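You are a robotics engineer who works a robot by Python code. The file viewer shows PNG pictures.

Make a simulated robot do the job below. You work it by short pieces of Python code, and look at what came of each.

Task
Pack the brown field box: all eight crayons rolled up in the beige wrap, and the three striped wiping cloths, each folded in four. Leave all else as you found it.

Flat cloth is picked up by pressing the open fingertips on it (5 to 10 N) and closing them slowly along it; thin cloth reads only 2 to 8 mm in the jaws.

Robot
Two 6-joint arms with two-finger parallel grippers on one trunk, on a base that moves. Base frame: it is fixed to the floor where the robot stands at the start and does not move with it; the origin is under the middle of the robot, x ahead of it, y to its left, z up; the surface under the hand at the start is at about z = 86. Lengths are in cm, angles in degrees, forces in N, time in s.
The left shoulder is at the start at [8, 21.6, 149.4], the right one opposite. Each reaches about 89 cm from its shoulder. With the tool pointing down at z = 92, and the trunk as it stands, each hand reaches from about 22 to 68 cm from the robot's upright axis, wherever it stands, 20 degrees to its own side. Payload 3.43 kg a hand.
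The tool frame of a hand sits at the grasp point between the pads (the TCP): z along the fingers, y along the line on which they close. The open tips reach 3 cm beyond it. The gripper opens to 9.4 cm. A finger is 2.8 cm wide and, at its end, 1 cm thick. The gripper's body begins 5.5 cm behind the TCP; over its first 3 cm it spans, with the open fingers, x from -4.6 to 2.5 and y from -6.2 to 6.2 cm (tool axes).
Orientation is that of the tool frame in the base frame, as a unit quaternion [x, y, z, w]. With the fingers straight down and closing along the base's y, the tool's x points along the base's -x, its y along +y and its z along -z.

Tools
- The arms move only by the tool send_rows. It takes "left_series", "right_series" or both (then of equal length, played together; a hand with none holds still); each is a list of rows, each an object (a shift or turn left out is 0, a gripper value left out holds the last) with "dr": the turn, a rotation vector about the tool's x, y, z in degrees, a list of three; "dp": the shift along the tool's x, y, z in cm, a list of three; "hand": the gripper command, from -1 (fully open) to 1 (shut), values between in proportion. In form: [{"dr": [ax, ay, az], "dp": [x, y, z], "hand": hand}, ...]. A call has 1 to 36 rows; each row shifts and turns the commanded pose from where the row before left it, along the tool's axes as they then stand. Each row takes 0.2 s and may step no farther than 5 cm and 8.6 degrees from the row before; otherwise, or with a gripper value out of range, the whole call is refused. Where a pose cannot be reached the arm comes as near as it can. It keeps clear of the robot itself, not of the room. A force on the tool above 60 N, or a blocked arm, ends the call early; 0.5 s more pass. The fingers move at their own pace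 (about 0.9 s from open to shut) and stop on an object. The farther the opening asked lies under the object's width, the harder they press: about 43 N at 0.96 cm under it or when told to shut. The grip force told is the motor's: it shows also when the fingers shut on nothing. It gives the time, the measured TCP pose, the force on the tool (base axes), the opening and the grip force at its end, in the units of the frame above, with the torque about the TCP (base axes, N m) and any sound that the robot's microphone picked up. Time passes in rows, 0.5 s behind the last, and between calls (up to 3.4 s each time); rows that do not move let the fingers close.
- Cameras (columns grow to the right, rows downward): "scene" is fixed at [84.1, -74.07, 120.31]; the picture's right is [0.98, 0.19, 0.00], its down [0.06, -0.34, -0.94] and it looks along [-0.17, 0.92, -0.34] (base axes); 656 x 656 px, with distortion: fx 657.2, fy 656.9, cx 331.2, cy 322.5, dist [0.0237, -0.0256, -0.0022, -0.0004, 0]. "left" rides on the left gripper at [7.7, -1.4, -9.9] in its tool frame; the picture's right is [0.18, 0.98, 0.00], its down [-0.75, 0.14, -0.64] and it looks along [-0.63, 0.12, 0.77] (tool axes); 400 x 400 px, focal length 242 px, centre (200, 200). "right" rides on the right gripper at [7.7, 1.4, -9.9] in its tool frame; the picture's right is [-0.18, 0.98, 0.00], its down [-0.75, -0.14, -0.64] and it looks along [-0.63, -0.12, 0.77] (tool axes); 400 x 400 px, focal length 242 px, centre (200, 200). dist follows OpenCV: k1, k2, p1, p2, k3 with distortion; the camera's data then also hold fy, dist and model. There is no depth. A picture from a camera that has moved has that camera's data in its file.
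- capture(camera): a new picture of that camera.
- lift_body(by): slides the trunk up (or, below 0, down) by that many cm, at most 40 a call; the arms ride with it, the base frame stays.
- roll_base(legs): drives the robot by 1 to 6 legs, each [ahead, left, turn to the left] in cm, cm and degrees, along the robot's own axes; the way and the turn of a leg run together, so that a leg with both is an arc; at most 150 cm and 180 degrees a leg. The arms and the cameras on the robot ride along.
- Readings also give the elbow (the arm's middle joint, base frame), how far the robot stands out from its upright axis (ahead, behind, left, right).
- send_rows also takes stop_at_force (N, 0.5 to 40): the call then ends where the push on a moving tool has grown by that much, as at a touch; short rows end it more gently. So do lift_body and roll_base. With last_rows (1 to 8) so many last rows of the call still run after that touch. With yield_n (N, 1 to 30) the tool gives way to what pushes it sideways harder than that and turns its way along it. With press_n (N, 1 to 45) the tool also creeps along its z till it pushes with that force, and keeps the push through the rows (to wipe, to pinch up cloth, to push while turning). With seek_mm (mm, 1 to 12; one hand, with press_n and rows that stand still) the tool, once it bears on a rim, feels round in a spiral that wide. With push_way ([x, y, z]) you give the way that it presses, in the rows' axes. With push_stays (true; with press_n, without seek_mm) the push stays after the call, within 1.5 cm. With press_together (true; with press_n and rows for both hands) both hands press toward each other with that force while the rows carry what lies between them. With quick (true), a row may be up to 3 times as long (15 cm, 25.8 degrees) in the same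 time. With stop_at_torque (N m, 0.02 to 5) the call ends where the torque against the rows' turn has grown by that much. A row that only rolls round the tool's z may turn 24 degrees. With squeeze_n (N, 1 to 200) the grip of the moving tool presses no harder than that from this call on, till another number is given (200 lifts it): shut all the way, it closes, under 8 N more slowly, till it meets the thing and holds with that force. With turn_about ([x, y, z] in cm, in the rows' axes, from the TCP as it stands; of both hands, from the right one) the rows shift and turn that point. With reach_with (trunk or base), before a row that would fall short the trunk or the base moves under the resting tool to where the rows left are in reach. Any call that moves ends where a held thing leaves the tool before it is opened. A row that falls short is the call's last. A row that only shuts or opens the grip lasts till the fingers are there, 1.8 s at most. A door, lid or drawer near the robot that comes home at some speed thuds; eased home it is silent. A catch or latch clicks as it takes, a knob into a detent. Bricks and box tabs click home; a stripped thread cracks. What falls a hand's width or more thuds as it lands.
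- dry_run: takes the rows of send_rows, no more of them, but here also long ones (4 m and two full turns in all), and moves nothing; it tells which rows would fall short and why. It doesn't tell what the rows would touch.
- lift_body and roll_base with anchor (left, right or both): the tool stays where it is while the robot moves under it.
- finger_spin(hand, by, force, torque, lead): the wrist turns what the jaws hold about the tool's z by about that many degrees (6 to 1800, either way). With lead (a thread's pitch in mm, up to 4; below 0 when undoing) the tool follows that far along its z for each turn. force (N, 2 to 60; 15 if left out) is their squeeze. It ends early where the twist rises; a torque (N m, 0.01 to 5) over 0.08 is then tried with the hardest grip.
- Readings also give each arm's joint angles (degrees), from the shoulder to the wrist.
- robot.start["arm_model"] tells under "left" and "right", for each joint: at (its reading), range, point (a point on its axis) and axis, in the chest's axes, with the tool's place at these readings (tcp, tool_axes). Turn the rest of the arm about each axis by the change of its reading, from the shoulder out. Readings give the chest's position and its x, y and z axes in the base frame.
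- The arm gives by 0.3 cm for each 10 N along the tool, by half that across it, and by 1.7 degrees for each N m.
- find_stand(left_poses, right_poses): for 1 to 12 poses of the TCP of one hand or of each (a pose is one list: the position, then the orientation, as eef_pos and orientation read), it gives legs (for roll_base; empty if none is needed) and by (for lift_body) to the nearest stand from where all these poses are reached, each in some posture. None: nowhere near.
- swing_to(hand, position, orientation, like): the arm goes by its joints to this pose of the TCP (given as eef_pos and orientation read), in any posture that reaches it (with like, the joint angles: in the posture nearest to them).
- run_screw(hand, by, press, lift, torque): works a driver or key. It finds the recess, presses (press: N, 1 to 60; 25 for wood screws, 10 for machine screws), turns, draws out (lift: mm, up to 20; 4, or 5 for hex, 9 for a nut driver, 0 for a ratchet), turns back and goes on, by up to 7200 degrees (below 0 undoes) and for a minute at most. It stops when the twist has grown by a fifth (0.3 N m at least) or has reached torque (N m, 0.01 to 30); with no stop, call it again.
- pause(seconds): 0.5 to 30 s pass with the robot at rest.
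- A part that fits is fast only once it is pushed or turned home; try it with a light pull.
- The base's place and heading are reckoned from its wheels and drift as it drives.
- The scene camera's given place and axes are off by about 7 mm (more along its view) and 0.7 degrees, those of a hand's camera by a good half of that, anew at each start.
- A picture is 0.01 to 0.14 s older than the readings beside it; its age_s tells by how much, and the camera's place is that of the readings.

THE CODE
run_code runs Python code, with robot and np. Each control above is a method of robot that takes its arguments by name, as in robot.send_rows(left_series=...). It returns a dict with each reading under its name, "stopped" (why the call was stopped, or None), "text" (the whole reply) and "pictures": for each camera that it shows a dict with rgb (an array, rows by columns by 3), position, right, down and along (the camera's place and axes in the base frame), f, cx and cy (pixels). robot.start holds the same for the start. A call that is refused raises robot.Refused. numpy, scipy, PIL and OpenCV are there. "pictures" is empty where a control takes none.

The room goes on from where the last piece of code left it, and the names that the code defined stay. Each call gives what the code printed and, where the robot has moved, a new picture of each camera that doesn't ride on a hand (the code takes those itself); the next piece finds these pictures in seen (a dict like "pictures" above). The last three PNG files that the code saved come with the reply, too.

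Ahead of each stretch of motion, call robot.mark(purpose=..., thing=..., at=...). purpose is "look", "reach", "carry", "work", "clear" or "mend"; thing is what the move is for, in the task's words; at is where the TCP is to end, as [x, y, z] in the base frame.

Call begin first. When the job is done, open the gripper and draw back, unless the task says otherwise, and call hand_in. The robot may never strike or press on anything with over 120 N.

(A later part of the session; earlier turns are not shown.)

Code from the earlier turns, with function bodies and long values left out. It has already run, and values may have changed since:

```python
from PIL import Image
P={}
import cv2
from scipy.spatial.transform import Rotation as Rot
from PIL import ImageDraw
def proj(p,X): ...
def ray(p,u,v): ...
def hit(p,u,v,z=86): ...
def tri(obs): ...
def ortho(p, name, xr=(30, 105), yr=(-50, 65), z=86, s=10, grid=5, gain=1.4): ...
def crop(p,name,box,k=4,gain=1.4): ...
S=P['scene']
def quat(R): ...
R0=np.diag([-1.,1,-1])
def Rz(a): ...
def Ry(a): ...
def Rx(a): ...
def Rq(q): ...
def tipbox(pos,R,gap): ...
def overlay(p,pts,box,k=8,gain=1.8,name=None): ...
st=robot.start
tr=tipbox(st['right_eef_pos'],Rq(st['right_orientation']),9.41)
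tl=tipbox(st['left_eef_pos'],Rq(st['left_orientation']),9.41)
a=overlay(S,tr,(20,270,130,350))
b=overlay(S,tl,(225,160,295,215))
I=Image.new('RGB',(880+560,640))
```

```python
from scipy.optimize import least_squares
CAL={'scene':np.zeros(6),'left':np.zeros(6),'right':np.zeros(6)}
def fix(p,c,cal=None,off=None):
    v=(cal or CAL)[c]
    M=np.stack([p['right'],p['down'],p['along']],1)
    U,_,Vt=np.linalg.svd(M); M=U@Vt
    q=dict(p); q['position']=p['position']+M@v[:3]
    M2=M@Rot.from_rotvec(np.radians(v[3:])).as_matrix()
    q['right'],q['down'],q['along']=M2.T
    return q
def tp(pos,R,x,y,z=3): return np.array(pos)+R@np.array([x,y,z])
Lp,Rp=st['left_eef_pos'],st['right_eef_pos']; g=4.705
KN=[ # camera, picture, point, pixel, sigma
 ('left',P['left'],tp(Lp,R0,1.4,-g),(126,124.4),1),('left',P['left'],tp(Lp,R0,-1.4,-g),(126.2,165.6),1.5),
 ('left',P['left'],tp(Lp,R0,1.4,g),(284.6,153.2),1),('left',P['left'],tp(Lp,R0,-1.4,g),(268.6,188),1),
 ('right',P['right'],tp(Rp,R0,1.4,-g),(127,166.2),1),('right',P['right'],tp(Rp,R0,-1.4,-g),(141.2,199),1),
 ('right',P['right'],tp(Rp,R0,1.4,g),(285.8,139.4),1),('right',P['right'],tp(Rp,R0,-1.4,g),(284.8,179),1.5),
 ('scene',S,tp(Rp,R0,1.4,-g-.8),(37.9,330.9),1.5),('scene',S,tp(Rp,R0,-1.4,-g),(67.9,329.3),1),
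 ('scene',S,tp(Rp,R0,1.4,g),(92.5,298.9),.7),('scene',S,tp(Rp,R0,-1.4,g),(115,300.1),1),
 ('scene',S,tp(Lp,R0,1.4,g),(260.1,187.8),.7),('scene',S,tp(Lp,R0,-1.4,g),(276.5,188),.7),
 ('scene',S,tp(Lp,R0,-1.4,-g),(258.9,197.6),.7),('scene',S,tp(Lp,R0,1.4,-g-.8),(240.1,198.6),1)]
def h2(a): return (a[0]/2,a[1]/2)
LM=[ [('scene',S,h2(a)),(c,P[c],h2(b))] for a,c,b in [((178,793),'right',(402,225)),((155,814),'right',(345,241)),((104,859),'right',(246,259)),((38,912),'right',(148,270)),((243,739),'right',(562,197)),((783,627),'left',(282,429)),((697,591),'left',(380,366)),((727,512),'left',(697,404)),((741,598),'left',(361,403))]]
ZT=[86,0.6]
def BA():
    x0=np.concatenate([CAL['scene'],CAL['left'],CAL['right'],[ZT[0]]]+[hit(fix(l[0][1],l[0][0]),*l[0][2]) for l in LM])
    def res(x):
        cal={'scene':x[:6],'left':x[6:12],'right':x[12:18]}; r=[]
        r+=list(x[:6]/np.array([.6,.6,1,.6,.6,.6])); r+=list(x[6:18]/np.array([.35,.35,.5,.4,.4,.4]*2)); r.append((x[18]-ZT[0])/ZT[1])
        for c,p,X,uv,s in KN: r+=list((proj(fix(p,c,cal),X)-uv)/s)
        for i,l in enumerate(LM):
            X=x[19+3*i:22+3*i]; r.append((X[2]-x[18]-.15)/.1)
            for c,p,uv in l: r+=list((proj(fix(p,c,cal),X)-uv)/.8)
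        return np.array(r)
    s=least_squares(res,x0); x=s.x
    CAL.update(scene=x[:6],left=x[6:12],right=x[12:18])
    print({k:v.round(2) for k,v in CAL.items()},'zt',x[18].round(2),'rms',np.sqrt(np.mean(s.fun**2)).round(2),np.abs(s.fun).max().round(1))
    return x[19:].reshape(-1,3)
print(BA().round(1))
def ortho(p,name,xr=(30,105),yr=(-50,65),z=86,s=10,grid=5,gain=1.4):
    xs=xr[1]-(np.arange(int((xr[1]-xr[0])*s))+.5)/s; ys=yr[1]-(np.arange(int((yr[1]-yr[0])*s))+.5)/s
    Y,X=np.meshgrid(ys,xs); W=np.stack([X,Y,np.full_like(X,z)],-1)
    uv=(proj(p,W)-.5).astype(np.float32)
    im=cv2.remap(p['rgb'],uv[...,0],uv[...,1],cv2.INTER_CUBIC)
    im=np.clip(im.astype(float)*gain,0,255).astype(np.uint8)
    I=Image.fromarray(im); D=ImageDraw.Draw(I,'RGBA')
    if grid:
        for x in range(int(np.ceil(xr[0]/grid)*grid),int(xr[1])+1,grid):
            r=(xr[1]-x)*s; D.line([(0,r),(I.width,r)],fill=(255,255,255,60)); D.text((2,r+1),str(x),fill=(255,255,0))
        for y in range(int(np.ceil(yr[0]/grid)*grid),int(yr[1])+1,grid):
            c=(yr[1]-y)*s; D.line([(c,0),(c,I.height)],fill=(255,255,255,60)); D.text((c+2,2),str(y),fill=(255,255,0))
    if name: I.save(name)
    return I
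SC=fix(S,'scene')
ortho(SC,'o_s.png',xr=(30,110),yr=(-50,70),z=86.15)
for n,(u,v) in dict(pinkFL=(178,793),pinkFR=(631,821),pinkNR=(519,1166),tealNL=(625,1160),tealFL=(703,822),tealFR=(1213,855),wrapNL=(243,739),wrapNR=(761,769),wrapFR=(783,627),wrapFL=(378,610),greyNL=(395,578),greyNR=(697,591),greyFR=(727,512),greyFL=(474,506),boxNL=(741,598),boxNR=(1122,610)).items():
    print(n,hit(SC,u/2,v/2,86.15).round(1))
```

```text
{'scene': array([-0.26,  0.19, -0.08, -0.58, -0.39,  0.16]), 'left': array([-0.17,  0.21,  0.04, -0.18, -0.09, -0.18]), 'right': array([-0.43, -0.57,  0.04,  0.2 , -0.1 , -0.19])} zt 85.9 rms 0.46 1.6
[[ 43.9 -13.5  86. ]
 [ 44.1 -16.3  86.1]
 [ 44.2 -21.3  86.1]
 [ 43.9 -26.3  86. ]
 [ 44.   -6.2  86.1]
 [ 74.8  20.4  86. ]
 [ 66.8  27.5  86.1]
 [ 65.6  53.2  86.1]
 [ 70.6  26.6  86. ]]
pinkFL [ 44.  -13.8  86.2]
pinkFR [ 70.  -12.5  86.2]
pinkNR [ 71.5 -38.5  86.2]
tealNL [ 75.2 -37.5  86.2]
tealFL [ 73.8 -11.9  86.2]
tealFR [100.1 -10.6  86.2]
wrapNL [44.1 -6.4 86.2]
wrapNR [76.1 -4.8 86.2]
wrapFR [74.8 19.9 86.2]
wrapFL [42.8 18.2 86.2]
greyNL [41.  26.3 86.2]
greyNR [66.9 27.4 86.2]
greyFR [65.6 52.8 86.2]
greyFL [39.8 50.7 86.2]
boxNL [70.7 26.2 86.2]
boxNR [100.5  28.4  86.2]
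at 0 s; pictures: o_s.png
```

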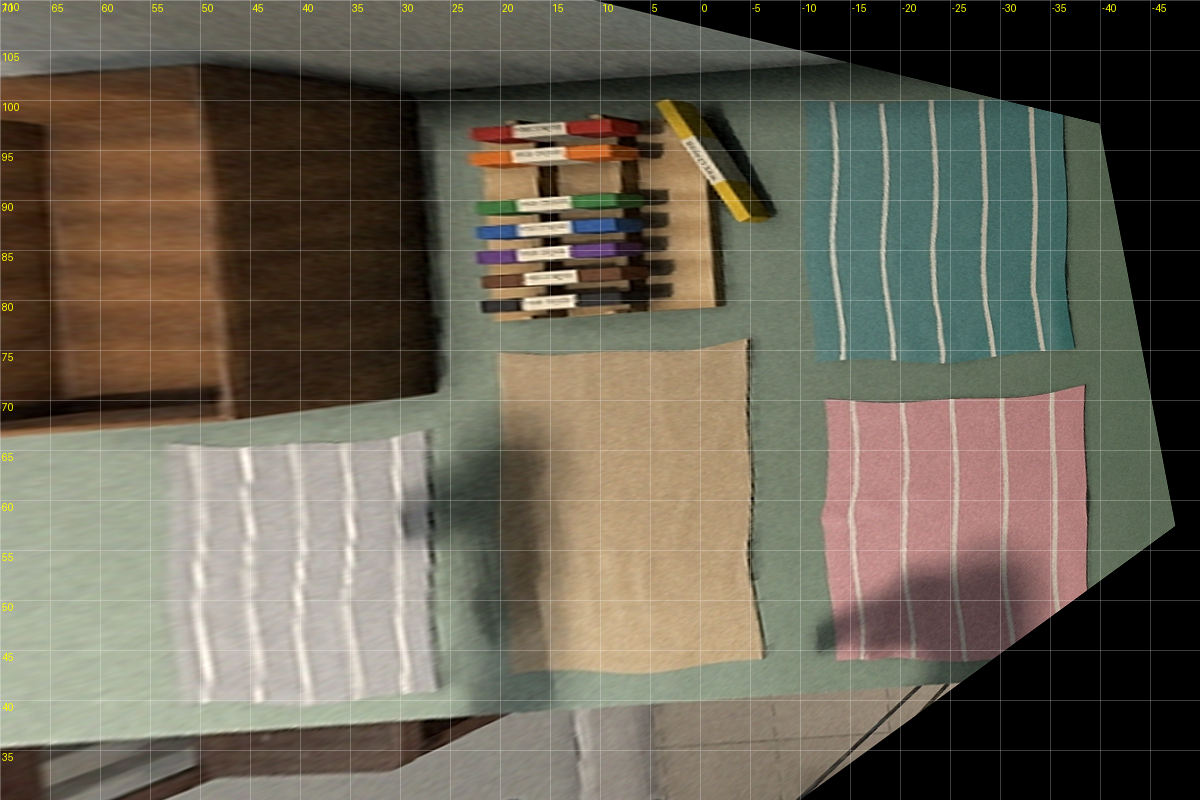

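```python
ZTAB=85.95
def plane_hit(p,u,v,n,d):
    r=ray(p,u,v); n=np.array(n,float); t=(d-n@p['position'])/(n@r); return p['position']+t*r
# wall foot line
w=[hit(SC,u/2,v/2,ZTAB) for u,v in [(1128,612),(1200,728),(1305,895)]]; print('wall foot',np.round(w,1))
for xw in (102,102.7,103.4):
    n=[1,.061,0]
    b=plane_hit(SC,400+718/4,149/4,n,xw); b2=plane_hit(SC,400+686/4,430/4,n,xw)
    print(xw,'bracket',b.round(1),b2.round(1),'shelf corner',hit(SC,400+135/4,161/4,b[2]).round(1),'front edge',hit(SC,400+198/4,0,b[2]).round(1),'near bracket',hit(SC,400+328/4,66/4,b[2]-.4).round(1))
# box
A=hit(SC,741/2,598/2,ZTAB);B=hit(SC,1122/2,610/2,ZTAB)
t=plane_hit(SC,742/2,530/2,[0,1,0],A[1]);print('box',A.round(1),B.round(1),t.round(1))
for u,v in [(742,530),(1128,537),(1057,442),(765,437)]: print(hit(SC,u/2,v/2,t[2]).round(1))
LC=fix(P['left'],'left'); print('box front',hit(LC,361/2,403/2,ZTAB).round(1),hit(LC,770/2,442/2,ZTAB).round(1))
def c6(a,b): return (390+a/6,290+b/6)
print('rack',hit(SC,*c6(121,527),ZTAB).round(1),hit(SC,*c6(121,510),ZTAB+.4).round(1),hit(SC,*c6(131,141),ZTAB+.4).round(1))
for z in (88,88.5,89):
    print(z,[hit(SC,*c6(*q),z).round(1)[:2] for q in [(167,337),(220,337),(170,126),(215,126),(845,363),(903,361),(963,369),(1026,366),(865,152),(915,153)]])
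for z in (87.1,87.5): print('yellow',z,[hit(SC,*c6(*q),z).round(1)[:2] for q in [(553,596),(587,626),(1171,492),(1133,463)]])
print('yellow foot',hit(SC,*c6(587,673),ZTAB).round(1),hit(SC,*c6(1165,537),ZTAB).round(1))
RC=fix(P['right'],'right')
for z in (0,10,30): print('under table',z,hit(RC,520/3,105/3,z).round(0),hit(RC,815/3,15/3,z).round(0),hit(RC,190/3,290/3,z).round(0))
print('stand leg',hit(SC,23,430,0).round(0))
```

```text
wall foot [[101.   28.6  86. ]
 [102.4   6.4  86. ]
 [103.8 -13.5  86. ]]
102 bracket [ 99.7  37.5 125. ] [ 99.7  37.1 115.1] shelf corner [ 78.3  39.  125. ] front edge [ 82.2 -21.8 125. ] near bracket [ 84.7 -11.9 124.6]
102.7 bracket [100.2  40.9 125.1] [100.2  40.6 115. ] shelf corner [ 78.1  42.5 125.1] front edge [ 82.2 -20.2 125.1] near bracket [ 84.7  -9.8 124.7]
103.4 bracket [100.7  44.4 125.3] [100.7  44.  114.8] shelf corner [ 77.9  46.  125.3] front edge [ 82.1 -18.6 125.3] near bracket [ 84.8  -7.7 124.9]
box [70.6 26.8 86. ] [100.6  29.   86. ] [70.6 26.8 91.7]
[70.6 26.8 91.7]
[100.5  29.8  91.7]
[98.  65.5 91.7]
[68.1 63.3 91.7]
box front [70.7 26.6 86. ] [68.5 62.  86. ]
rack [79.4 -1.9 86. ] [79.4 -2.  86.4] [77.9 19.9 86.4]
88 [array([79.8,  3.2]), array([80.9,  3.4]), array([79. , 16.5]), array([80.1, 16.7]), array([93.7,  4.3]), array([94.9,  4.6]), array([96.1,  4.4]), array([97.3,  4.8]), array([95.3, 17.6]), array([96.4, 17.7])]
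88.5 [array([79.9,  2. ]), array([81. ,  2.2]), array([79.1, 15.1]), array([80.1, 15.3]), array([93.6,  3.1]), array([94.7,  3.4]), array([95.9,  3.2]), array([97.1,  3.6]), array([95.1, 16.1]), array([96.2, 16.3])]
89 [array([80. ,  0.8]), array([81.,  1.]), array([79.1, 13.7]), array([80.2, 13.9]), array([93.4,  1.9]), array([94.5,  2.2]), array([95.7,  2. ]), array([96.9,  2.3]), array([94.9, 14.7]), array([96. , 14.8])]
yellow 87.1 [array([87.7, -5.9]), array([88.3, -7.1]), array([99.7,  0.9]), array([99.2,  2.2])]
yellow 87.5 [array([87.6, -6.8]), array([88.2, -7.9]), array([99.5,  0. ]), array([99. ,  1.3])]
yellow foot [88.4 -6.7 86. ] [99.8  1.3 86. ]
under table 0 [ 44. -24.   0.] [42. 12.  0.] [ 57. -76.   0.]
under table 10 [ 43. -23.  10.] [41. 10. 10.] [ 55. -70.  10.]
under table 30 [ 42. -21.  30.] [40.  5. 30.] [ 51. -59.  30.]
stand leg [-66. 110.   0.]
at 0 s; pictures: none, as the robot has not moved
```

```python
from scipy.spatial.transform import Slerp
from scipy.interpolate import CubicSpline, PchipInterpolator
AM=robot.start['arm_model']
ST=dict(robot.start)
def upd(r):
    for k,v in r.items():
        if k not in('pictures',): ST[k]=v
    return r
def pose(h): return np.array(ST[h+'_eef_pos'],float),Rq(ST[h+'_orientation'])
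def brief(r=None):
    r=r or ST
    print('t',r['t'],'stopped',r.get('stopped'),'base',r['robot x, y, heading'],'chest z',r['chest position'][2])
    for h in('left','right'):
        R=Rq(r[h+'_orientation']); e=Rot.from_matrix(R@R0.T).as_euler('ZYX',degrees=True).round(1)
        print(' ',h,r[h+'_eef_pos'],'ypr',e,'F',r[h+'_contact_force'],'gap',r[h+'_finger_gap'],'grip',r[h+'_grip_force'],'q',r[h+'_joint angles'])
    ex=[l for l in r['text'].split('\n') if not l.startswith(('t:','left_','right_','trunk travel','robot x','stands out','chest '))]
    if ex: print('  >>',ex)
def fk(h,q):
    m=AM[h]; R=np.eye(3); t=np.zeros(3); pts=[]
    for i in range(7):
        p=np.array(m['point'][i]); pts.append(R@p+t)
        a=np.array(m['axis'][i])
        if np.linalg.norm(a)<.5: continue
        Ri=Rot.from_rotvec(a/np.linalg.norm(a)*np.radians(q[i]-m['at'][i])).as_matrix()
        t=t+R@(p-Ri@p); R=R@Ri
    return R@np.array(m['tcp'])+t, R@np.array(m['tool_axes']).T, np.array(pts)
IDX=[0,1,3,4,5,6]
def ik(h,p,R,stand,q0=None):
    bx,by,hd,cz=stand; C=Rz(hd); pc=C.T@(np.array(p)-[bx,by,cz]); Rc=C.T@R
    m=AM[h]; rg=np.array(m['range'])[IDX]
    q0=np.array(m['at'] if q0 is None else q0,float)
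    def f(x):
        q=np.zeros(7);q[IDX]=x; a,B,_=fk(h,q)
        return np.r_[a-pc,20*Rot.from_matrix(B@Rc.T).as_rotvec()]
    s=least_squares(f,np.clip(q0[IDX],rg[:,0]+.01,rg[:,1]-.01),bounds=(rg[:,0],rg[:,1]),max_nfev=60)
    q=np.zeros(7);q[IDX]=s.x; pts=fk(h,q)[2]@C.T+[bx,by,cz]
    return q,np.linalg.norm(s.fun),pts
def stand(): return tuple(ST['robot x, y, heading'])+(ST['chest position'][2],)
TA=3.7; TR=Rz(TA)   # table axes
def sdf_box(P_,c,hf):
    d=np.abs((P_-c)@TR)-hf; return np.linalg.norm(np.maximum(d,0),axis=-1)+np.minimum(d.max(-1),0)
BOXC=np.array([84.4,45.8,88.85])
def obstacles():
    o={'shelf':(np.array([91.2,2,136.]),np.array([11.2,46,11.6])),'wall':(np.array([112.6,.6,100]),np.array([10,200,100]))}
    for n,d,hf in [('boxF',(-14.8,0),(.3,18,2.9)),('boxB',(14.8,0),(.3,18,2.9)),('boxR',(0,-17.8),(15,.3,2.9)),('boxL',(0,17.8),(15,.3,2.9))]:
        o[n]=(BOXC+TR@np.array([*d,0]),np.array(hf))
    o['table']=(np.array([71.3,2,ZTAB-2]),np.array([31.5,110,2]))
    return o
def hand_pts(h,p,R,gap=9.4):
    s=-1 if h=='left' else 1; L=[]
    for y in(-6.2,6.2):
        for x in(-4.6,2.5):
            for z in(-5.5,-8.5): L.append((x,y,z,0))
    for y in(-1,1):
        for x in(-1.4,1.4):
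            for z,t in((-5,2),(-2,1.8),(0,1.6),(1.5,1)): L.append((x,y*(gap/2+t),z,0))
    L+=[(0,0,-11,5.2),(0,0,-15,4.2),(0,0,-20.5,4.3),(8.2,1.4*s,-10.3,2.2)]
    L=np.array(L); return p+L[:,:3]@R.T,L[:,3]
def check(h,poses,std=None,gap=9.4,every=1,verbose=True):
    std=std or stand(); q=ST[h+'_joint angles']; worst={}; emax=0; qs=[]
    for p,R in list(poses)[::every]+[poses[-1]]:
        q,e,pts=ik(h,p,R,std,q); emax=max(emax,e); qs.append(q)
        a,r=hand_pts(h,np.array(p),R,gap)
        seg=[pts[1]+(pts[3]-pts[1])*t for t in np.linspace(0,1,5)]+[pts[3]+(pts[5]-pts[3])*t for t in np.linspace(0,.9,6)]
        a=np.r_[a,seg]; r=np.r_[r,[6]*5,[5.5,5,5,4.5,4.5,4.3]]
        for n,(c,hf) in obstacles().items(): worst[n]=min(worst.get(n,99),(sdf_box(a,c,hf)-r).min())
    qs=np.array(qs)
    if verbose: print(h,'ik err',round(emax,2),{k:round(v,1) for k,v in worst.items() if v<4},'qmin',qs.min(0)[IDX].round(),'qmax',qs.max(0)[IDX].round())
    return emax,worst,qs
def ori(yaw=0,pitch=0,roll=0):
    # yaw about z first; then lean about the table's y (pitch>0: fingers point ahead) and x (roll>0: fingers point to the left)
    return TR@Rx(roll)@Ry(-pitch)@Rz(yaw)@R0
def spline(wps,n,ease=True):
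    ps=np.array([w[0] for w in wps],float); Rs=Rot.from_matrix([w[1] for w in wps])
    d=np.linalg.norm(np.diff(ps,axis=0),axis=1)+np.degrees((Rs[1:]*Rs[:-1].inv()).magnitude())*.35+1e-3
    s=np.r_[0,np.cumsum(d)]/d.sum(); t=np.arange(1,n+1)/n
    if ease: t=.45*t+.55*(t*t*(3-2*t))
    t=np.clip(t,0,s[-1]); pp=PchipInterpolator(s,ps)(t); rr=Slerp(s,Rs)(t).as_matrix()
    return list(zip(pp,rr))
def to_rows(start,poses,hand=None):
    p,R=start; rows=[]
    for i,(p2,R2) in enumerate(poses):
        row={'dp':(R.T@(p2-p)).round(4).tolist(),'dr':np.degrees(Rot.from_matrix(R.T@R2).as_rotvec()).round(4).tolist()}
        if hand is not None:
            v=hand[i] if np.ndim(hand) else hand
            if v is not None: row['hand']=float(np.clip(v,-1,1))
        rows.append(row); p,R=p2,R2
    return rows
def hv(gap): return 1-2*gap/9.41
def plan(h,wps,v=3.0,w=7.5,n=None,start=None):
    start=start or pose(h); wps=[start]+[(np.array(a,float),b) for a,b in wps]
    for m in ([n] if n else range(2,80)):
        ps=spline(wps,m); rows=to_rows(start,ps)
        if n or(max(np.linalg.norm(r['dp']) for r in rows)<=v and max(np.linalg.norm(r['dr']) for r in rows)<=w): return ps
def send(L=None,R_=None,hl=None,hr=None,show=True,**kw):
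    a={}
    if L is not None: a['left_series']=to_rows(pose('left'),L,hl)
    if R_ is not None: a['right_series']=to_rows(pose('right'),R_,hr)
    r=upd(robot.send_rows(**a,**kw))
    if show: brief(r)
    return r
PIC={}
def cap(c,key=None):
    p=robot.capture(camera=c)['pictures'][c]
    if key: PIC[key]=(c,p,dict(ST))
    return fix(p,c)
for std in [(7.5,2,-60,124),(7.5,2,-60,130),(7.5,2,-60,136),(7.5,2,-60,142)]:
    print(std)
    for n,p,R in [('near4',(83.1,8.9,90.5),ori(-90)),('far4',(93,9.5,90.5),ori(-90)),('far4up',(93,9.5,95),ori(-90)),('yellow',(93.8,-2.6,89.2),ori(-90-59)),('wrap',(64,7.2,89.3),ori(-90)),('wrapup',(64,7.2,94),ori(-90))]:
        print('  ',n,end=' '); check('left',[(np.array(p),R)],std)
```

```text
(7.5, 2, -60, 124)
   near4 left ik err 3.09 {'table': np.float64(3.0)} qmin [  63.   34.   88.   -0. -115.  -90.] qmax [  63.   34.   88.   -0. -115.  -90.]
   far4 left ik err 0.0 {'wall': np.float64(2.3), 'table': np.float64(3.0)} qmin [  63.   54.   53.   -0. -106.  -90.] qmax [  63.   54.   53.   -0. -106.  -90.]
   far4up left ik err 0.0 {'wall': np.float64(2.3)} qmin [  63.   56.   56.   -0. -112.  -90.] qmax [  63.   56.   56.   -0. -112.  -90.]
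   yellow left ik err 0.0 {'wall': np.float64(0.5), 'table': np.float64(1.8)} qmin [  52.   57.   44.   -0. -101. -138.] qmax [  52.   57.   44.   -0. -101. -138.]
   wrap left ik err 6.5 {'table': np.float64(0.5)} qmin [  62.   -3.  133.   -0. -115.  -89.] qmax [  62.   -3.  133.   -0. -115.  -89.]
   wrapup left ik err 8.98 {'table': np.float64(1.1)} qmin [  62.   -3.  139.   -0. -115.  -89.] qmax [  62.   -3.  139.   -0. -115.  -89.]
(7.5, 2, -60, 130)
   near4 left ik err 0.0 {'table': np.float64(3.0)} qmin [  63.   32.   82.   -0. -114.  -90.] qmax [  63.   32.   82.   -0. -114.  -90.]
   far4 left ik err 0.0 {'wall': np.float64(2.3), 'table': np.float64(3.0)} qmin [ 63.  52.  44.  -0. -97. -90.] qmax [ 63.  52.  44.  -0. -97. -90.]
   far4up left ik err 0.0 {'wall': np.float64(2.3)} qmin [  63.   53.   51.   -0. -104.  -90.] qmax [  63.   53.   51.   -0. -104.  -90.]
   yellow left ik err 0.0 {'wall': np.float64(0.5), 'table': np.float64(1.8)} qmin [  52.   57.   33.   -0.  -90. -138.] qmax [  52.   57.   33.   -0.  -90. -138.]
   wrap left ik err 3.29 {'table': np.float64(1.8)} qmin [  62.   -2.  125.   -0. -115.  -89.] qmax [  62.   -2.  125.   -0. -115.  -89.]
   wrapup left ik err 5.81 {} qmin [  62.   -3.  132.   -0. -115.  -89.] qmax [  62.   -3.  132.   -0. -115.  -89.]
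(7.5, 2, -60, 136)
   near4 left ik err 0.0 {'table': np.float64(3.0)} qmin [  63.   30.   75.   -0. -105.  -90.] qmax [  63.   30.   75.   -0. -105.  -90.]
   far4 left ik err 0.0 {'wall': np.float64(2.3), 'table': np.float64(3.0)} qmin [ 63.  55.  28.  -0. -83. -90.] qmax [ 63.  55.  28.  -0. -83. -90.]
   far4up left ik err 0.0 {'shelf': np.float64(3.8), 'wall': np.float64(2.3)} qmin [ 63.  53.  42.  -0. -94. -90.] qmax [ 63.  53.  42.  -0. -94. -90.]
   yellow left ik err 0.72 {'wall': np.float64(0.5), 'table': np.float64(1.8)} qmin [  52.   62.   12.   -0.  -73. -138.] qmax [  52.   62.   12.   -0.  -73. -138.]
   wrap left ik err 0.0 {'table': np.float64(1.8)} qmin [  62.   -0.  115.   -0. -115.  -89.] qmax [  62.   -0.  115.   -0. -115.  -89.]
   wrapup left ik err 2.58 {} qmin [  62.   -2.  123.   -0. -115.  -89.] qmax [  62.   -2.  123.   -0. -115.  -89.]
(7.5, 2, -60, 142)
   near4 left ik err 0.0 {'table': np.float64(3.0)} qmin [ 63.  30.  65.  -0. -94. -90.] qmax [ 63.  30.  65.  -0. -94. -90.]
   far4 left ik err 1.32 {'shelf': np.float64(2.1), 'wall': np.float64(2.3), 'table': np.float64(3.0)} qmin [ 63.  58.  12.  -0. -68. -90.] qmax [ 63.  58.  12.  -0. -68. -90.]
   far4up left ik err 0.0 {'shelf': np.float64(-0.5), 'wall': np.float64(2.3)} qmin [ 63.  59.  18.  -0. -77. -90.] qmax [ 63.  59.  18.  -0. -77. -90.]
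   yellow left ik err 2.6 {'shelf': np.float64(3.1), 'wall': np.float64(0.5), 'table': np.float64(1.8)} qmin [  52.   57.   12.   -0.  -64. -138.] qmax [  52.   57.   12.   -0.  -64. -138.]
   wrap left ik err 0.0 {'table': np.float64(1.8)} qmin [  62.   -2.  107.   -0. -104.  -89.] qmax [  62.   -2.  107.   -0. -104.  -89.]
   wrapup left ik err 0.0 {} qmin [  62.   -1.  113.   -0. -113.  -89.] qmax [  62.   -1.  113.   -0. -113.  -89.]
at 0 s; pictures: none, as the robot has not moved
```

```python
def arc_to(x,y,hd):
    bx,by,h0=ST['robot x, y, heading']; th=hd-h0
    d=Rz(-h0-th/2)@np.array([x-bx,y-by,0]); k=np.sinc(np.radians(th)/2/np.pi)
    return [round(d[0]/k,2),round(d[1]/k,2),round(th,2)]
leg=arc_to(7.5,2,-60); print(leg)
robot.mark(purpose='reach',thing='yellow crayon',at=[93.7,-2.6,89.2])
r=upd(robot.roll_base(legs=[leg])); brief(r); print(r['stands out'])
a=cap('left','s1L'); b=cap('right','s1R'); c=cap('scene','s1S')
I=Image.new('RGB',(1600,800)); I.paste(crop(a,None,(0,0,400,400),2,1.2),(0,0)); I.paste(crop(b,None,(0,0,400,400),2,1.4),(800,0)); I.save('a.png')
```

```text
[np.float64(5.92), np.float64(5.62), -59.9]
t 3.2 stopped None base [7.69, 1.85, -62.1] chest z 149.42
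  left [55.87, -32.01, 105.76] ypr [-61.8   0.    0. ] F [-0.4, 0.2, -0.6] gap 9.41 grip 0.0 q [6.5, 17.8, 0.0, 97.4, 0.0, -115.2, -6.5]
  right [16.74, -43.23, 98.98] ypr [-61.8   0.    0. ] F [-1.7, -1.8, 1.3] gap 9.41 grip 0.1 q [-13.1, 3.2, 0.0, 104.4, 0.0, -107.5, 13.1]
[57.0, 41.0, 38.0, 37.0]
at 3 s; pictures: scene, a.png
```

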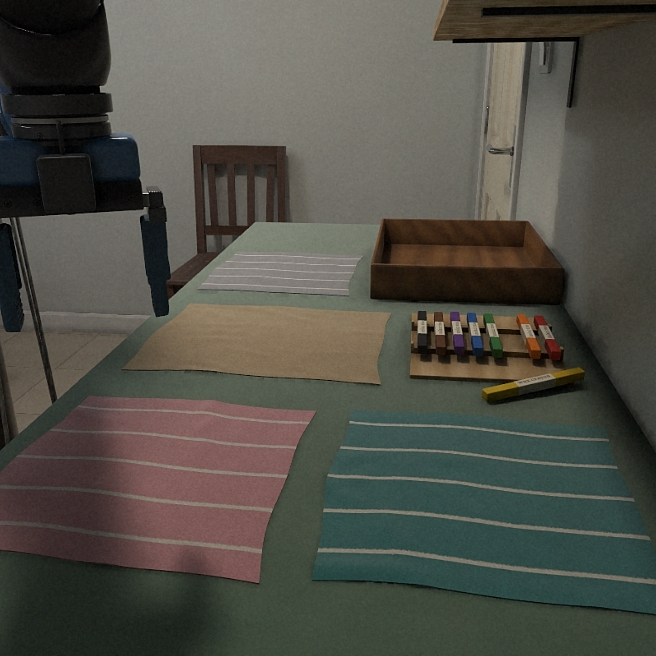

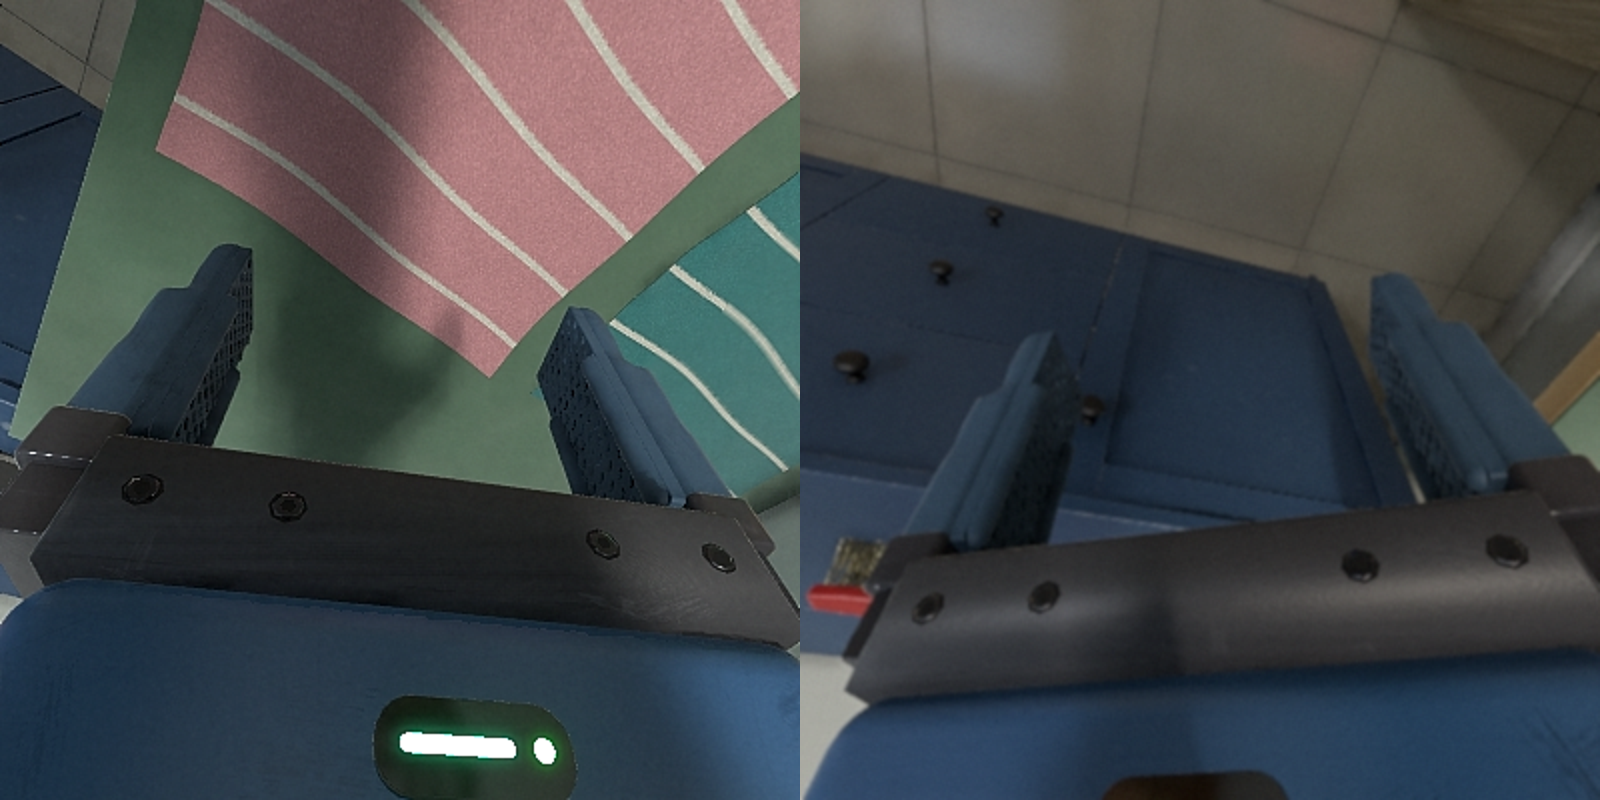

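```python
OFF=np.zeros(3)
def W(p,off=None):
    o=OFF if off is None else off
    return Rz(o[2])@np.array(p,float)+[o[0],o[1],0]
def toodo(p): return (Rz(-OFF[2])@(np.array(p,float)-[OFF[0],OFF[1],0])).round(1).tolist()
def pose(h): return W(ST[h+'_eef_pos']),Rz(OFF[2])@Rq(ST[h+'_orientation'])
def stand():
    c=W(ST['chest position']); a=ST['chest axes'][0]
    return (c[0],c[1],np.degrees(np.arctan2(a[1],a[0]))+OFF[2],c[2])
def wcam(p,off=None):
    o=OFF if off is None else off
    q=dict(p); q['position']=W(p['position'],o)
    for k in('right','down','along'): q[k]=Rz(o[2])@p[k]
    return q
def cap(c,key=None):
    p=robot.capture(camera=c)['pictures'][c]
    if c=='scene':
        for k in('position','right','down','along'): p[k]=S[k]
    if key: PIC[key]=(c,p,dict(ST))
    return fix(p,c) if c=='scene' else wcam(fix(p,c))
def pic(key):
    c,p,_=PIC[key]; return fix(p,c) if c=='scene' else wcam(fix(p,c))
def mark(purpose,thing,at): robot.mark(purpose=purpose,thing=thing,at=toodo(at))
print(ST['chest position'],ST['chest axes'],stand(),PIC['s1S'][1]['position'])
pairs=[((490,377),(519,1166)),((514,346),(523,1103)),((565,294),(543,1022)),((630,238),(570,953)),((702,169),(588,896)),((793,94),(617,846)),((611,320),(637,1102)),((672,266),(648,1021)),((749,207),(655,951))]
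for a_,b_ in pairs: print(hit(a,*h2(a_),86.1).round(2),hit(SC,*h2(b_),86.1).round(2))
print('pink near right',hit(a,*h2((156,151)),86.1).round(1),'table end',hit(a,*h2((12,433)),ZTAB).round(1),hit(a,*h2((130,0)),ZTAB).round(1))
```

```text
[7.58, 1.91, 149.42] [[0.4709, -0.8822, 0.0005], [0.8822, 0.4709, -0.0002], [-0.0001, 0.0005, 1.0]] (np.float64(7.58), np.float64(1.91), np.float64(-61.90762829305287), np.float64(149.42)) [ 84.1  -74.07 120.31]
[ 70.47 -39.56  86.1 ] [ 71.51 -38.4   86.1 ]
[ 69.78 -36.45  86.1 ] [ 70.69 -35.17  86.1 ]
[ 69.33 -31.4   86.1 ] [ 70.08 -30.22  86.1 ]
[ 69.41 -26.38  86.1 ] [ 69.9  -25.13  86.1 ]
[ 69.13 -21.44  86.1 ] [ 69.52 -20.24  86.1 ]
[ 69.39 -16.53  86.1 ] [ 69.81 -15.18  86.1 ]
[ 73.46 -30.67  86.1 ] [ 74.96 -34.32  86.1 ]
[ 73.14 -25.76  86.1 ] [ 74.37 -29.35  86.1 ]
[ 73.32 -20.79  86.1 ] [ 73.66 -24.27  86.1 ]
pink near right [ 44.5 -40.1  86.1] table end [ 43.  -69.6  86. ] [ 41.  -34.5  86. ]
at 3 s; pictures: none, as the robot has not moved
```

```python
def register(A,B,sb=0.5):
    # A: points as seen with the present OFF, B: the same in the world
    global OFF
    A=np.array([Rz(-OFF[2])@(np.array(x)-[OFF[0],OFF[1],0]) for x in A]); B=np.array(B); c=np.array(ST['chest position']); c0=W(c)
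    def f(o): return np.r_[(np.array([W(x,o) for x in A])-B)[:,:2].ravel()/.15,(W(c,o)-c0)[:2]/sb]
    s=least_squares(f,OFF); OFF=s.x; print('OFF',OFF.round(2),'res',(s.fun[:-2]*.15).round(2))
pairs=pairs[:6]+[((611,320),(648,1021)),((672,266),(655,951)),((749,207),(681,895))]
register([hit(a,*h2(x),86.1) for x,y in pairs],[hit(SC,*h2(y),86.1) for x,y in pairs])
print(stand())
wp=[((70,-18,99),ori(-20)),((86,-6.5,96.5),ori(30.7))]
ps=plan('left',wp,v=3.5); print(len(ps)); check('left',ps)
print(robot.dry_run(left_series=to_rows(pose('left'),ps))['text'])
```

```text
OFF [ 0.   -0.49  1.44] res [-0.07  0.14 -0.02  0.    0.03  0.08  0.16  0.02  0.13  0.06 -0.02 -0.09
 -0.16  0.05  0.11 -0.13 -0.15 -0.1 ]
(np.float64(7.532436393849729), np.float64(1.6147051684765446), np.float64(-60.4683372588503), np.float64(149.41999999999996))
17
left ik err 0.0 {'shelf': np.float64(1.8)} qmin [   8.   15.   45.   -0. -114.   -5.] qmax [ 49.  39.  97.  -0. -85.  46.]
every row is in reach
at 3 s; pictures: scene
```

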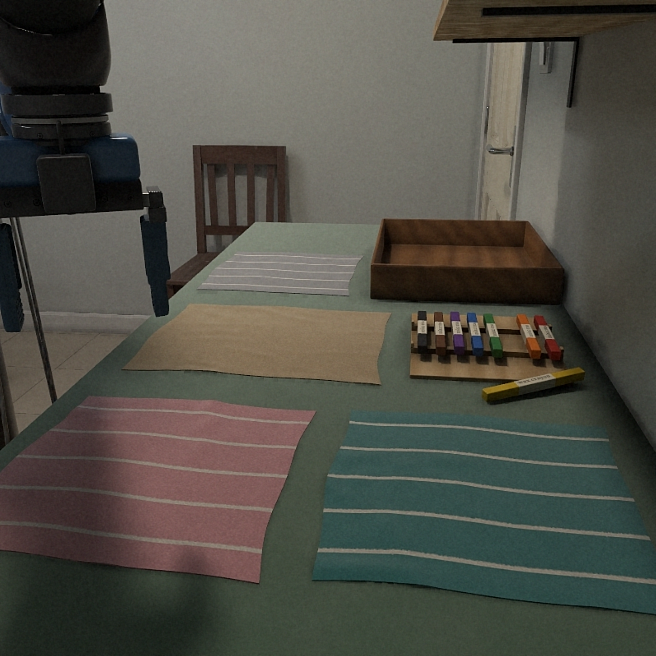

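```python
mark('reach','yellow crayon',(92,-3.8,94.7))
r=upd(robot.lift_body(by=-11)); brief(r)
wp=[((73,-18,96),ori(-15)),((92,-3.8,94.7),ori(30.7))]
ps=plan('left',wp,v=3.8); print(len(ps)); e,wst,_=check('left',ps)
if e<.1 and wst['shelf']>2.5:
    send(L=ps,hl=np.linspace(-1,hv(3.6),len(ps)))
    print(pose('left')[0])
    a=cap('left','y1L'); c=cap('scene','y1S')
    crop(a,'a.png',(0,0,400,300),3,1.2)
    ortho(a,'b.png',xr=(80,104),yr=(-12,20),z=87.3,s=35,grid=2,gain=1.2)
```

```text
t 5.1 stopped None base [7.7, 1.84, -62.1] chest z 138.42
  left [55.92, -32.07, 94.85] ypr [-61.8   0.    0. ] F [-2.4, 1.6, -0.7] gap 9.41 grip 0.1 q [6.5, 17.9, 0.0, 97.5, 0.0, -115.4, -6.5]
  right [16.78, -43.31, 88.04] ypr [-61.8   0.    0. ] F [0.2, 0.1, 0.8] gap 9.41 grip 0.1 q [-13.1, 3.2, 0.0, 104.4, 0.0, -107.6, 13.1]
17
left ik err 0.49 {'shelf': np.float64(3.5), 'wall': np.float64(3.7)} qmin [   8.   18.   39.   -0. -115.   -5.] qmax [ 52.  51.  98.  -0. -90.  43.]
at 5 s; pictures: scene
```

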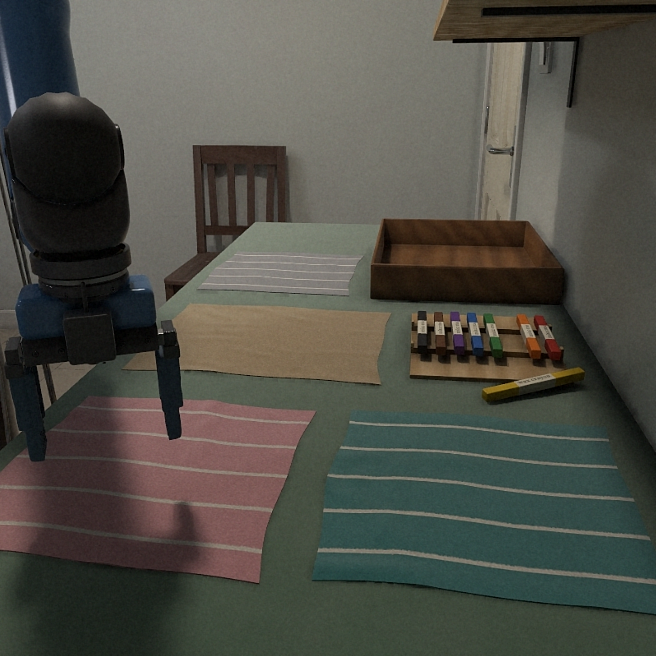

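```python
wp=[((75,-19,94.7),ori(-15)),((92,-3.8,94.7),ori(30.7))]
ps=plan('left',wp,v=3.8); print(len(ps)); e,wst,_=check('left',ps)
if e<.3 and wst['shelf']>2.5:
    send(L=ps,hl=np.linspace(-1,hv(3.6),len(ps)))
    print(pose('left')[0])
    a=cap('left','y1L'); c=cap('scene','y1S')
    crop(a,'a.png',(0,0,400,300),3,1.2)
    ortho(a,'b.png',xr=(80,104),yr=(-12,20),z=87.3,s=35,grid=2,gain=1.2)
```

```text
17
left ik err 0.07 {'shelf': np.float64(3.5), 'wall': np.float64(3.7)} qmin [   8.   18.   39.   -0. -115.   -5.] qmax [ 52.  51.  97.  -0. -90.  43.]
t 9.0 stopped None base [7.69, 1.84, -62.1] chest z 138.42
  left [91.89, -5.61, 94.57] ypr [32.8  0.3 -0.2] F [-1.3, 0.5, 0.2] gap 3.6 grip 0.0 q [52.3, 51.4, 0.0, 38.8, 0.3, -90.3, 42.4]
  right [16.8, -43.28, 87.98] ypr [-61.8   0.    0. ] F [0.1, 0.0, 0.7] gap 9.41 grip 0.1 q [-13.1, 3.2, 0.0, 104.4, 0.0, -107.6, 13.1]
  >> ["left joints allow a turn about the tool's z of: [210.0, -130.0]"]
[92.0047219  -3.78524683 94.57      ]
at 9 s; pictures: scene, a.png, b.png
```

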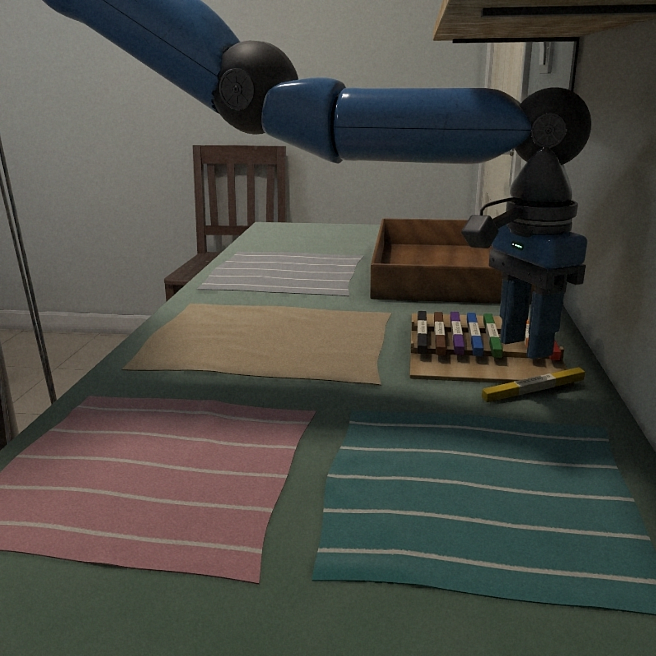

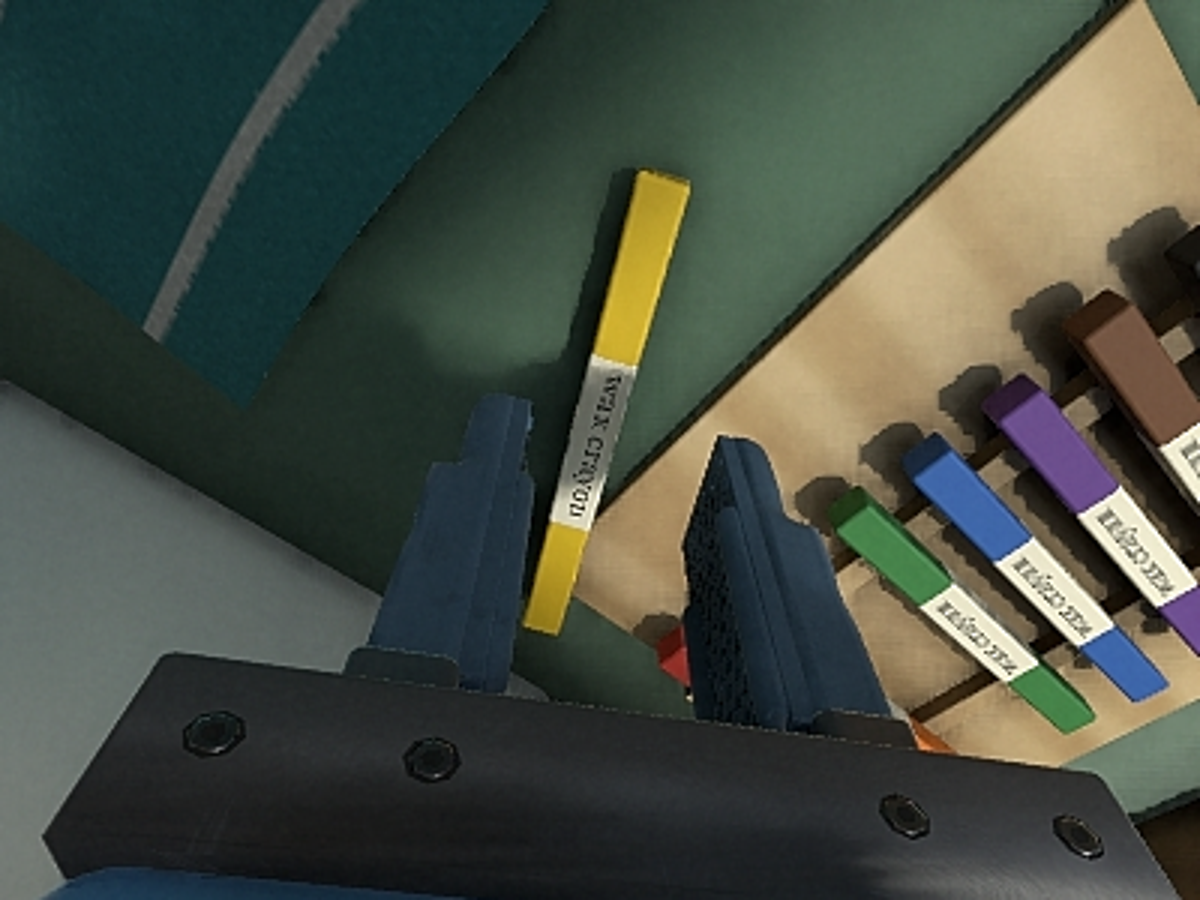

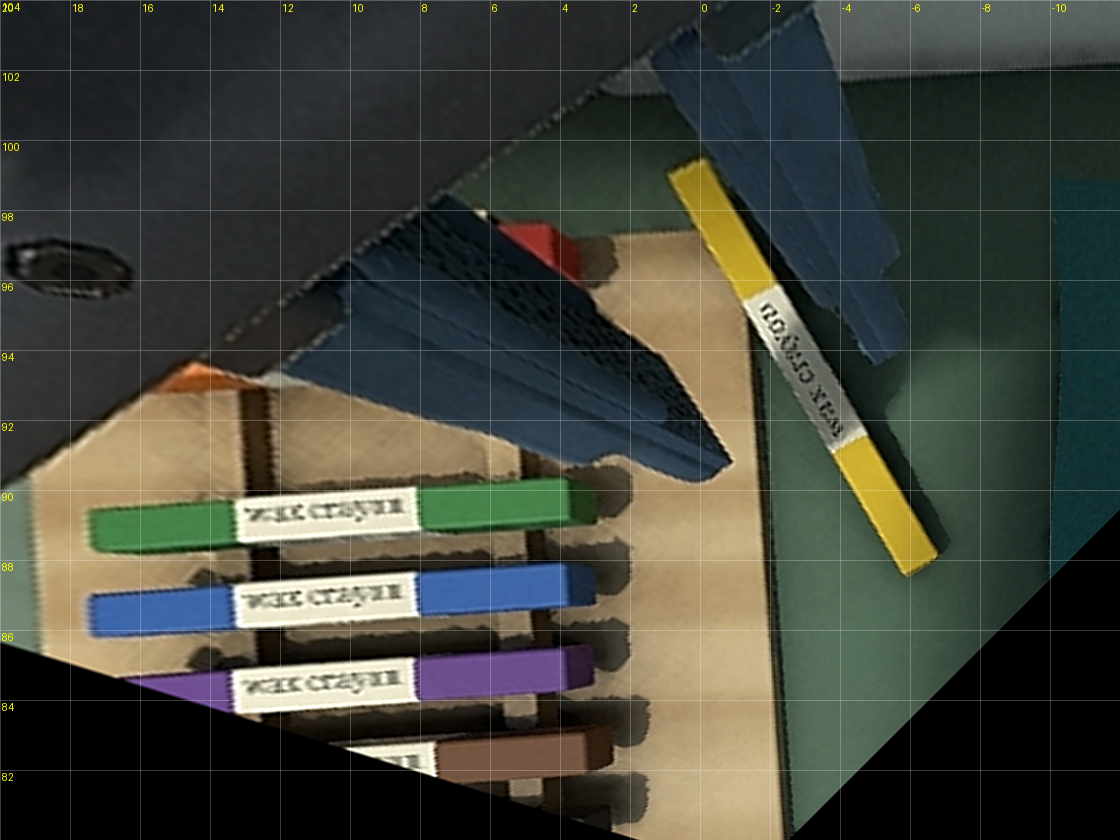

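```python
def t3(a_,b_): return (a_/3,b_/3)
pts={'y near -':((638,169),(587,626)),'y near +':((690,181),(553,596)),'y far -':((524,627),(1171,492)),'y far +':((558,635),(1133,463)),
'lab n-':((592,354),(776,582)),'lab n+':((637,366),(745,550)),'lab f-':((551,521),(997,528)),'lab f+':((589,531),(962,498))}
for n,(l,s_) in pts.items():
    X,e=tri([(a,*t3(*l)),(SC,*c6(*s_))]); print(n,X.round(2),e)
print(hit(a,*t3(245,410),86.1),hit(SC,1213/2,855/2,86.1),hit(a,*t3(1143,0),86.4),hit(SC,*c6(121,510),86.4))
crop(a,'a.png',(260,80,400,260),8,1.3)
crop(SC,'b.png',(405,305,575,365),9,1.7)
overlay(c,tipbox(*pose('left'),3.6),(490,310,580,370),12,name='c.png')
```

```text
y near - [88.22 -6.8  86.96] [array([-0.7,  0.8]), array([-0.6, -0. ])]
y near + [87.6  -5.88 87.07] [array([-1.,  1.]), array([-0.7, -0. ])]
y far - [99.4  -0.18 87.54] [array([-0.3,  0.6]), array([-0.5,  0.3])]
y far + [98.8   0.73 87.69] [array([-0.4,  0.8]), array([-0.6,  0.4])]
lab n- [91.71 -4.74 87.16] [array([-0.6,  0.8]), array([-0.6,  0.1])]
lab n+ [91.14 -3.79 87.32] [array([-1.1,  1.2]), array([-1.1,  0.2])]
lab f- [95.91 -2.25 87.44] [array([-0.6,  1. ]), array([-0.8,  0.4])]
lab f+ [95.34 -1.31 87.59] [array([-0.8,  1.1]), array([-1. ,  0.4])]
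[ 99.76386571 -10.09594254  86.1       ] [100.10649195 -10.51561519  86.1       ] [79.36233571 -1.89132989 86.4       ] [79.36242897 -2.10377032 86.4       ]
at 9 s; pictures: a.png, b.png, c.png
```

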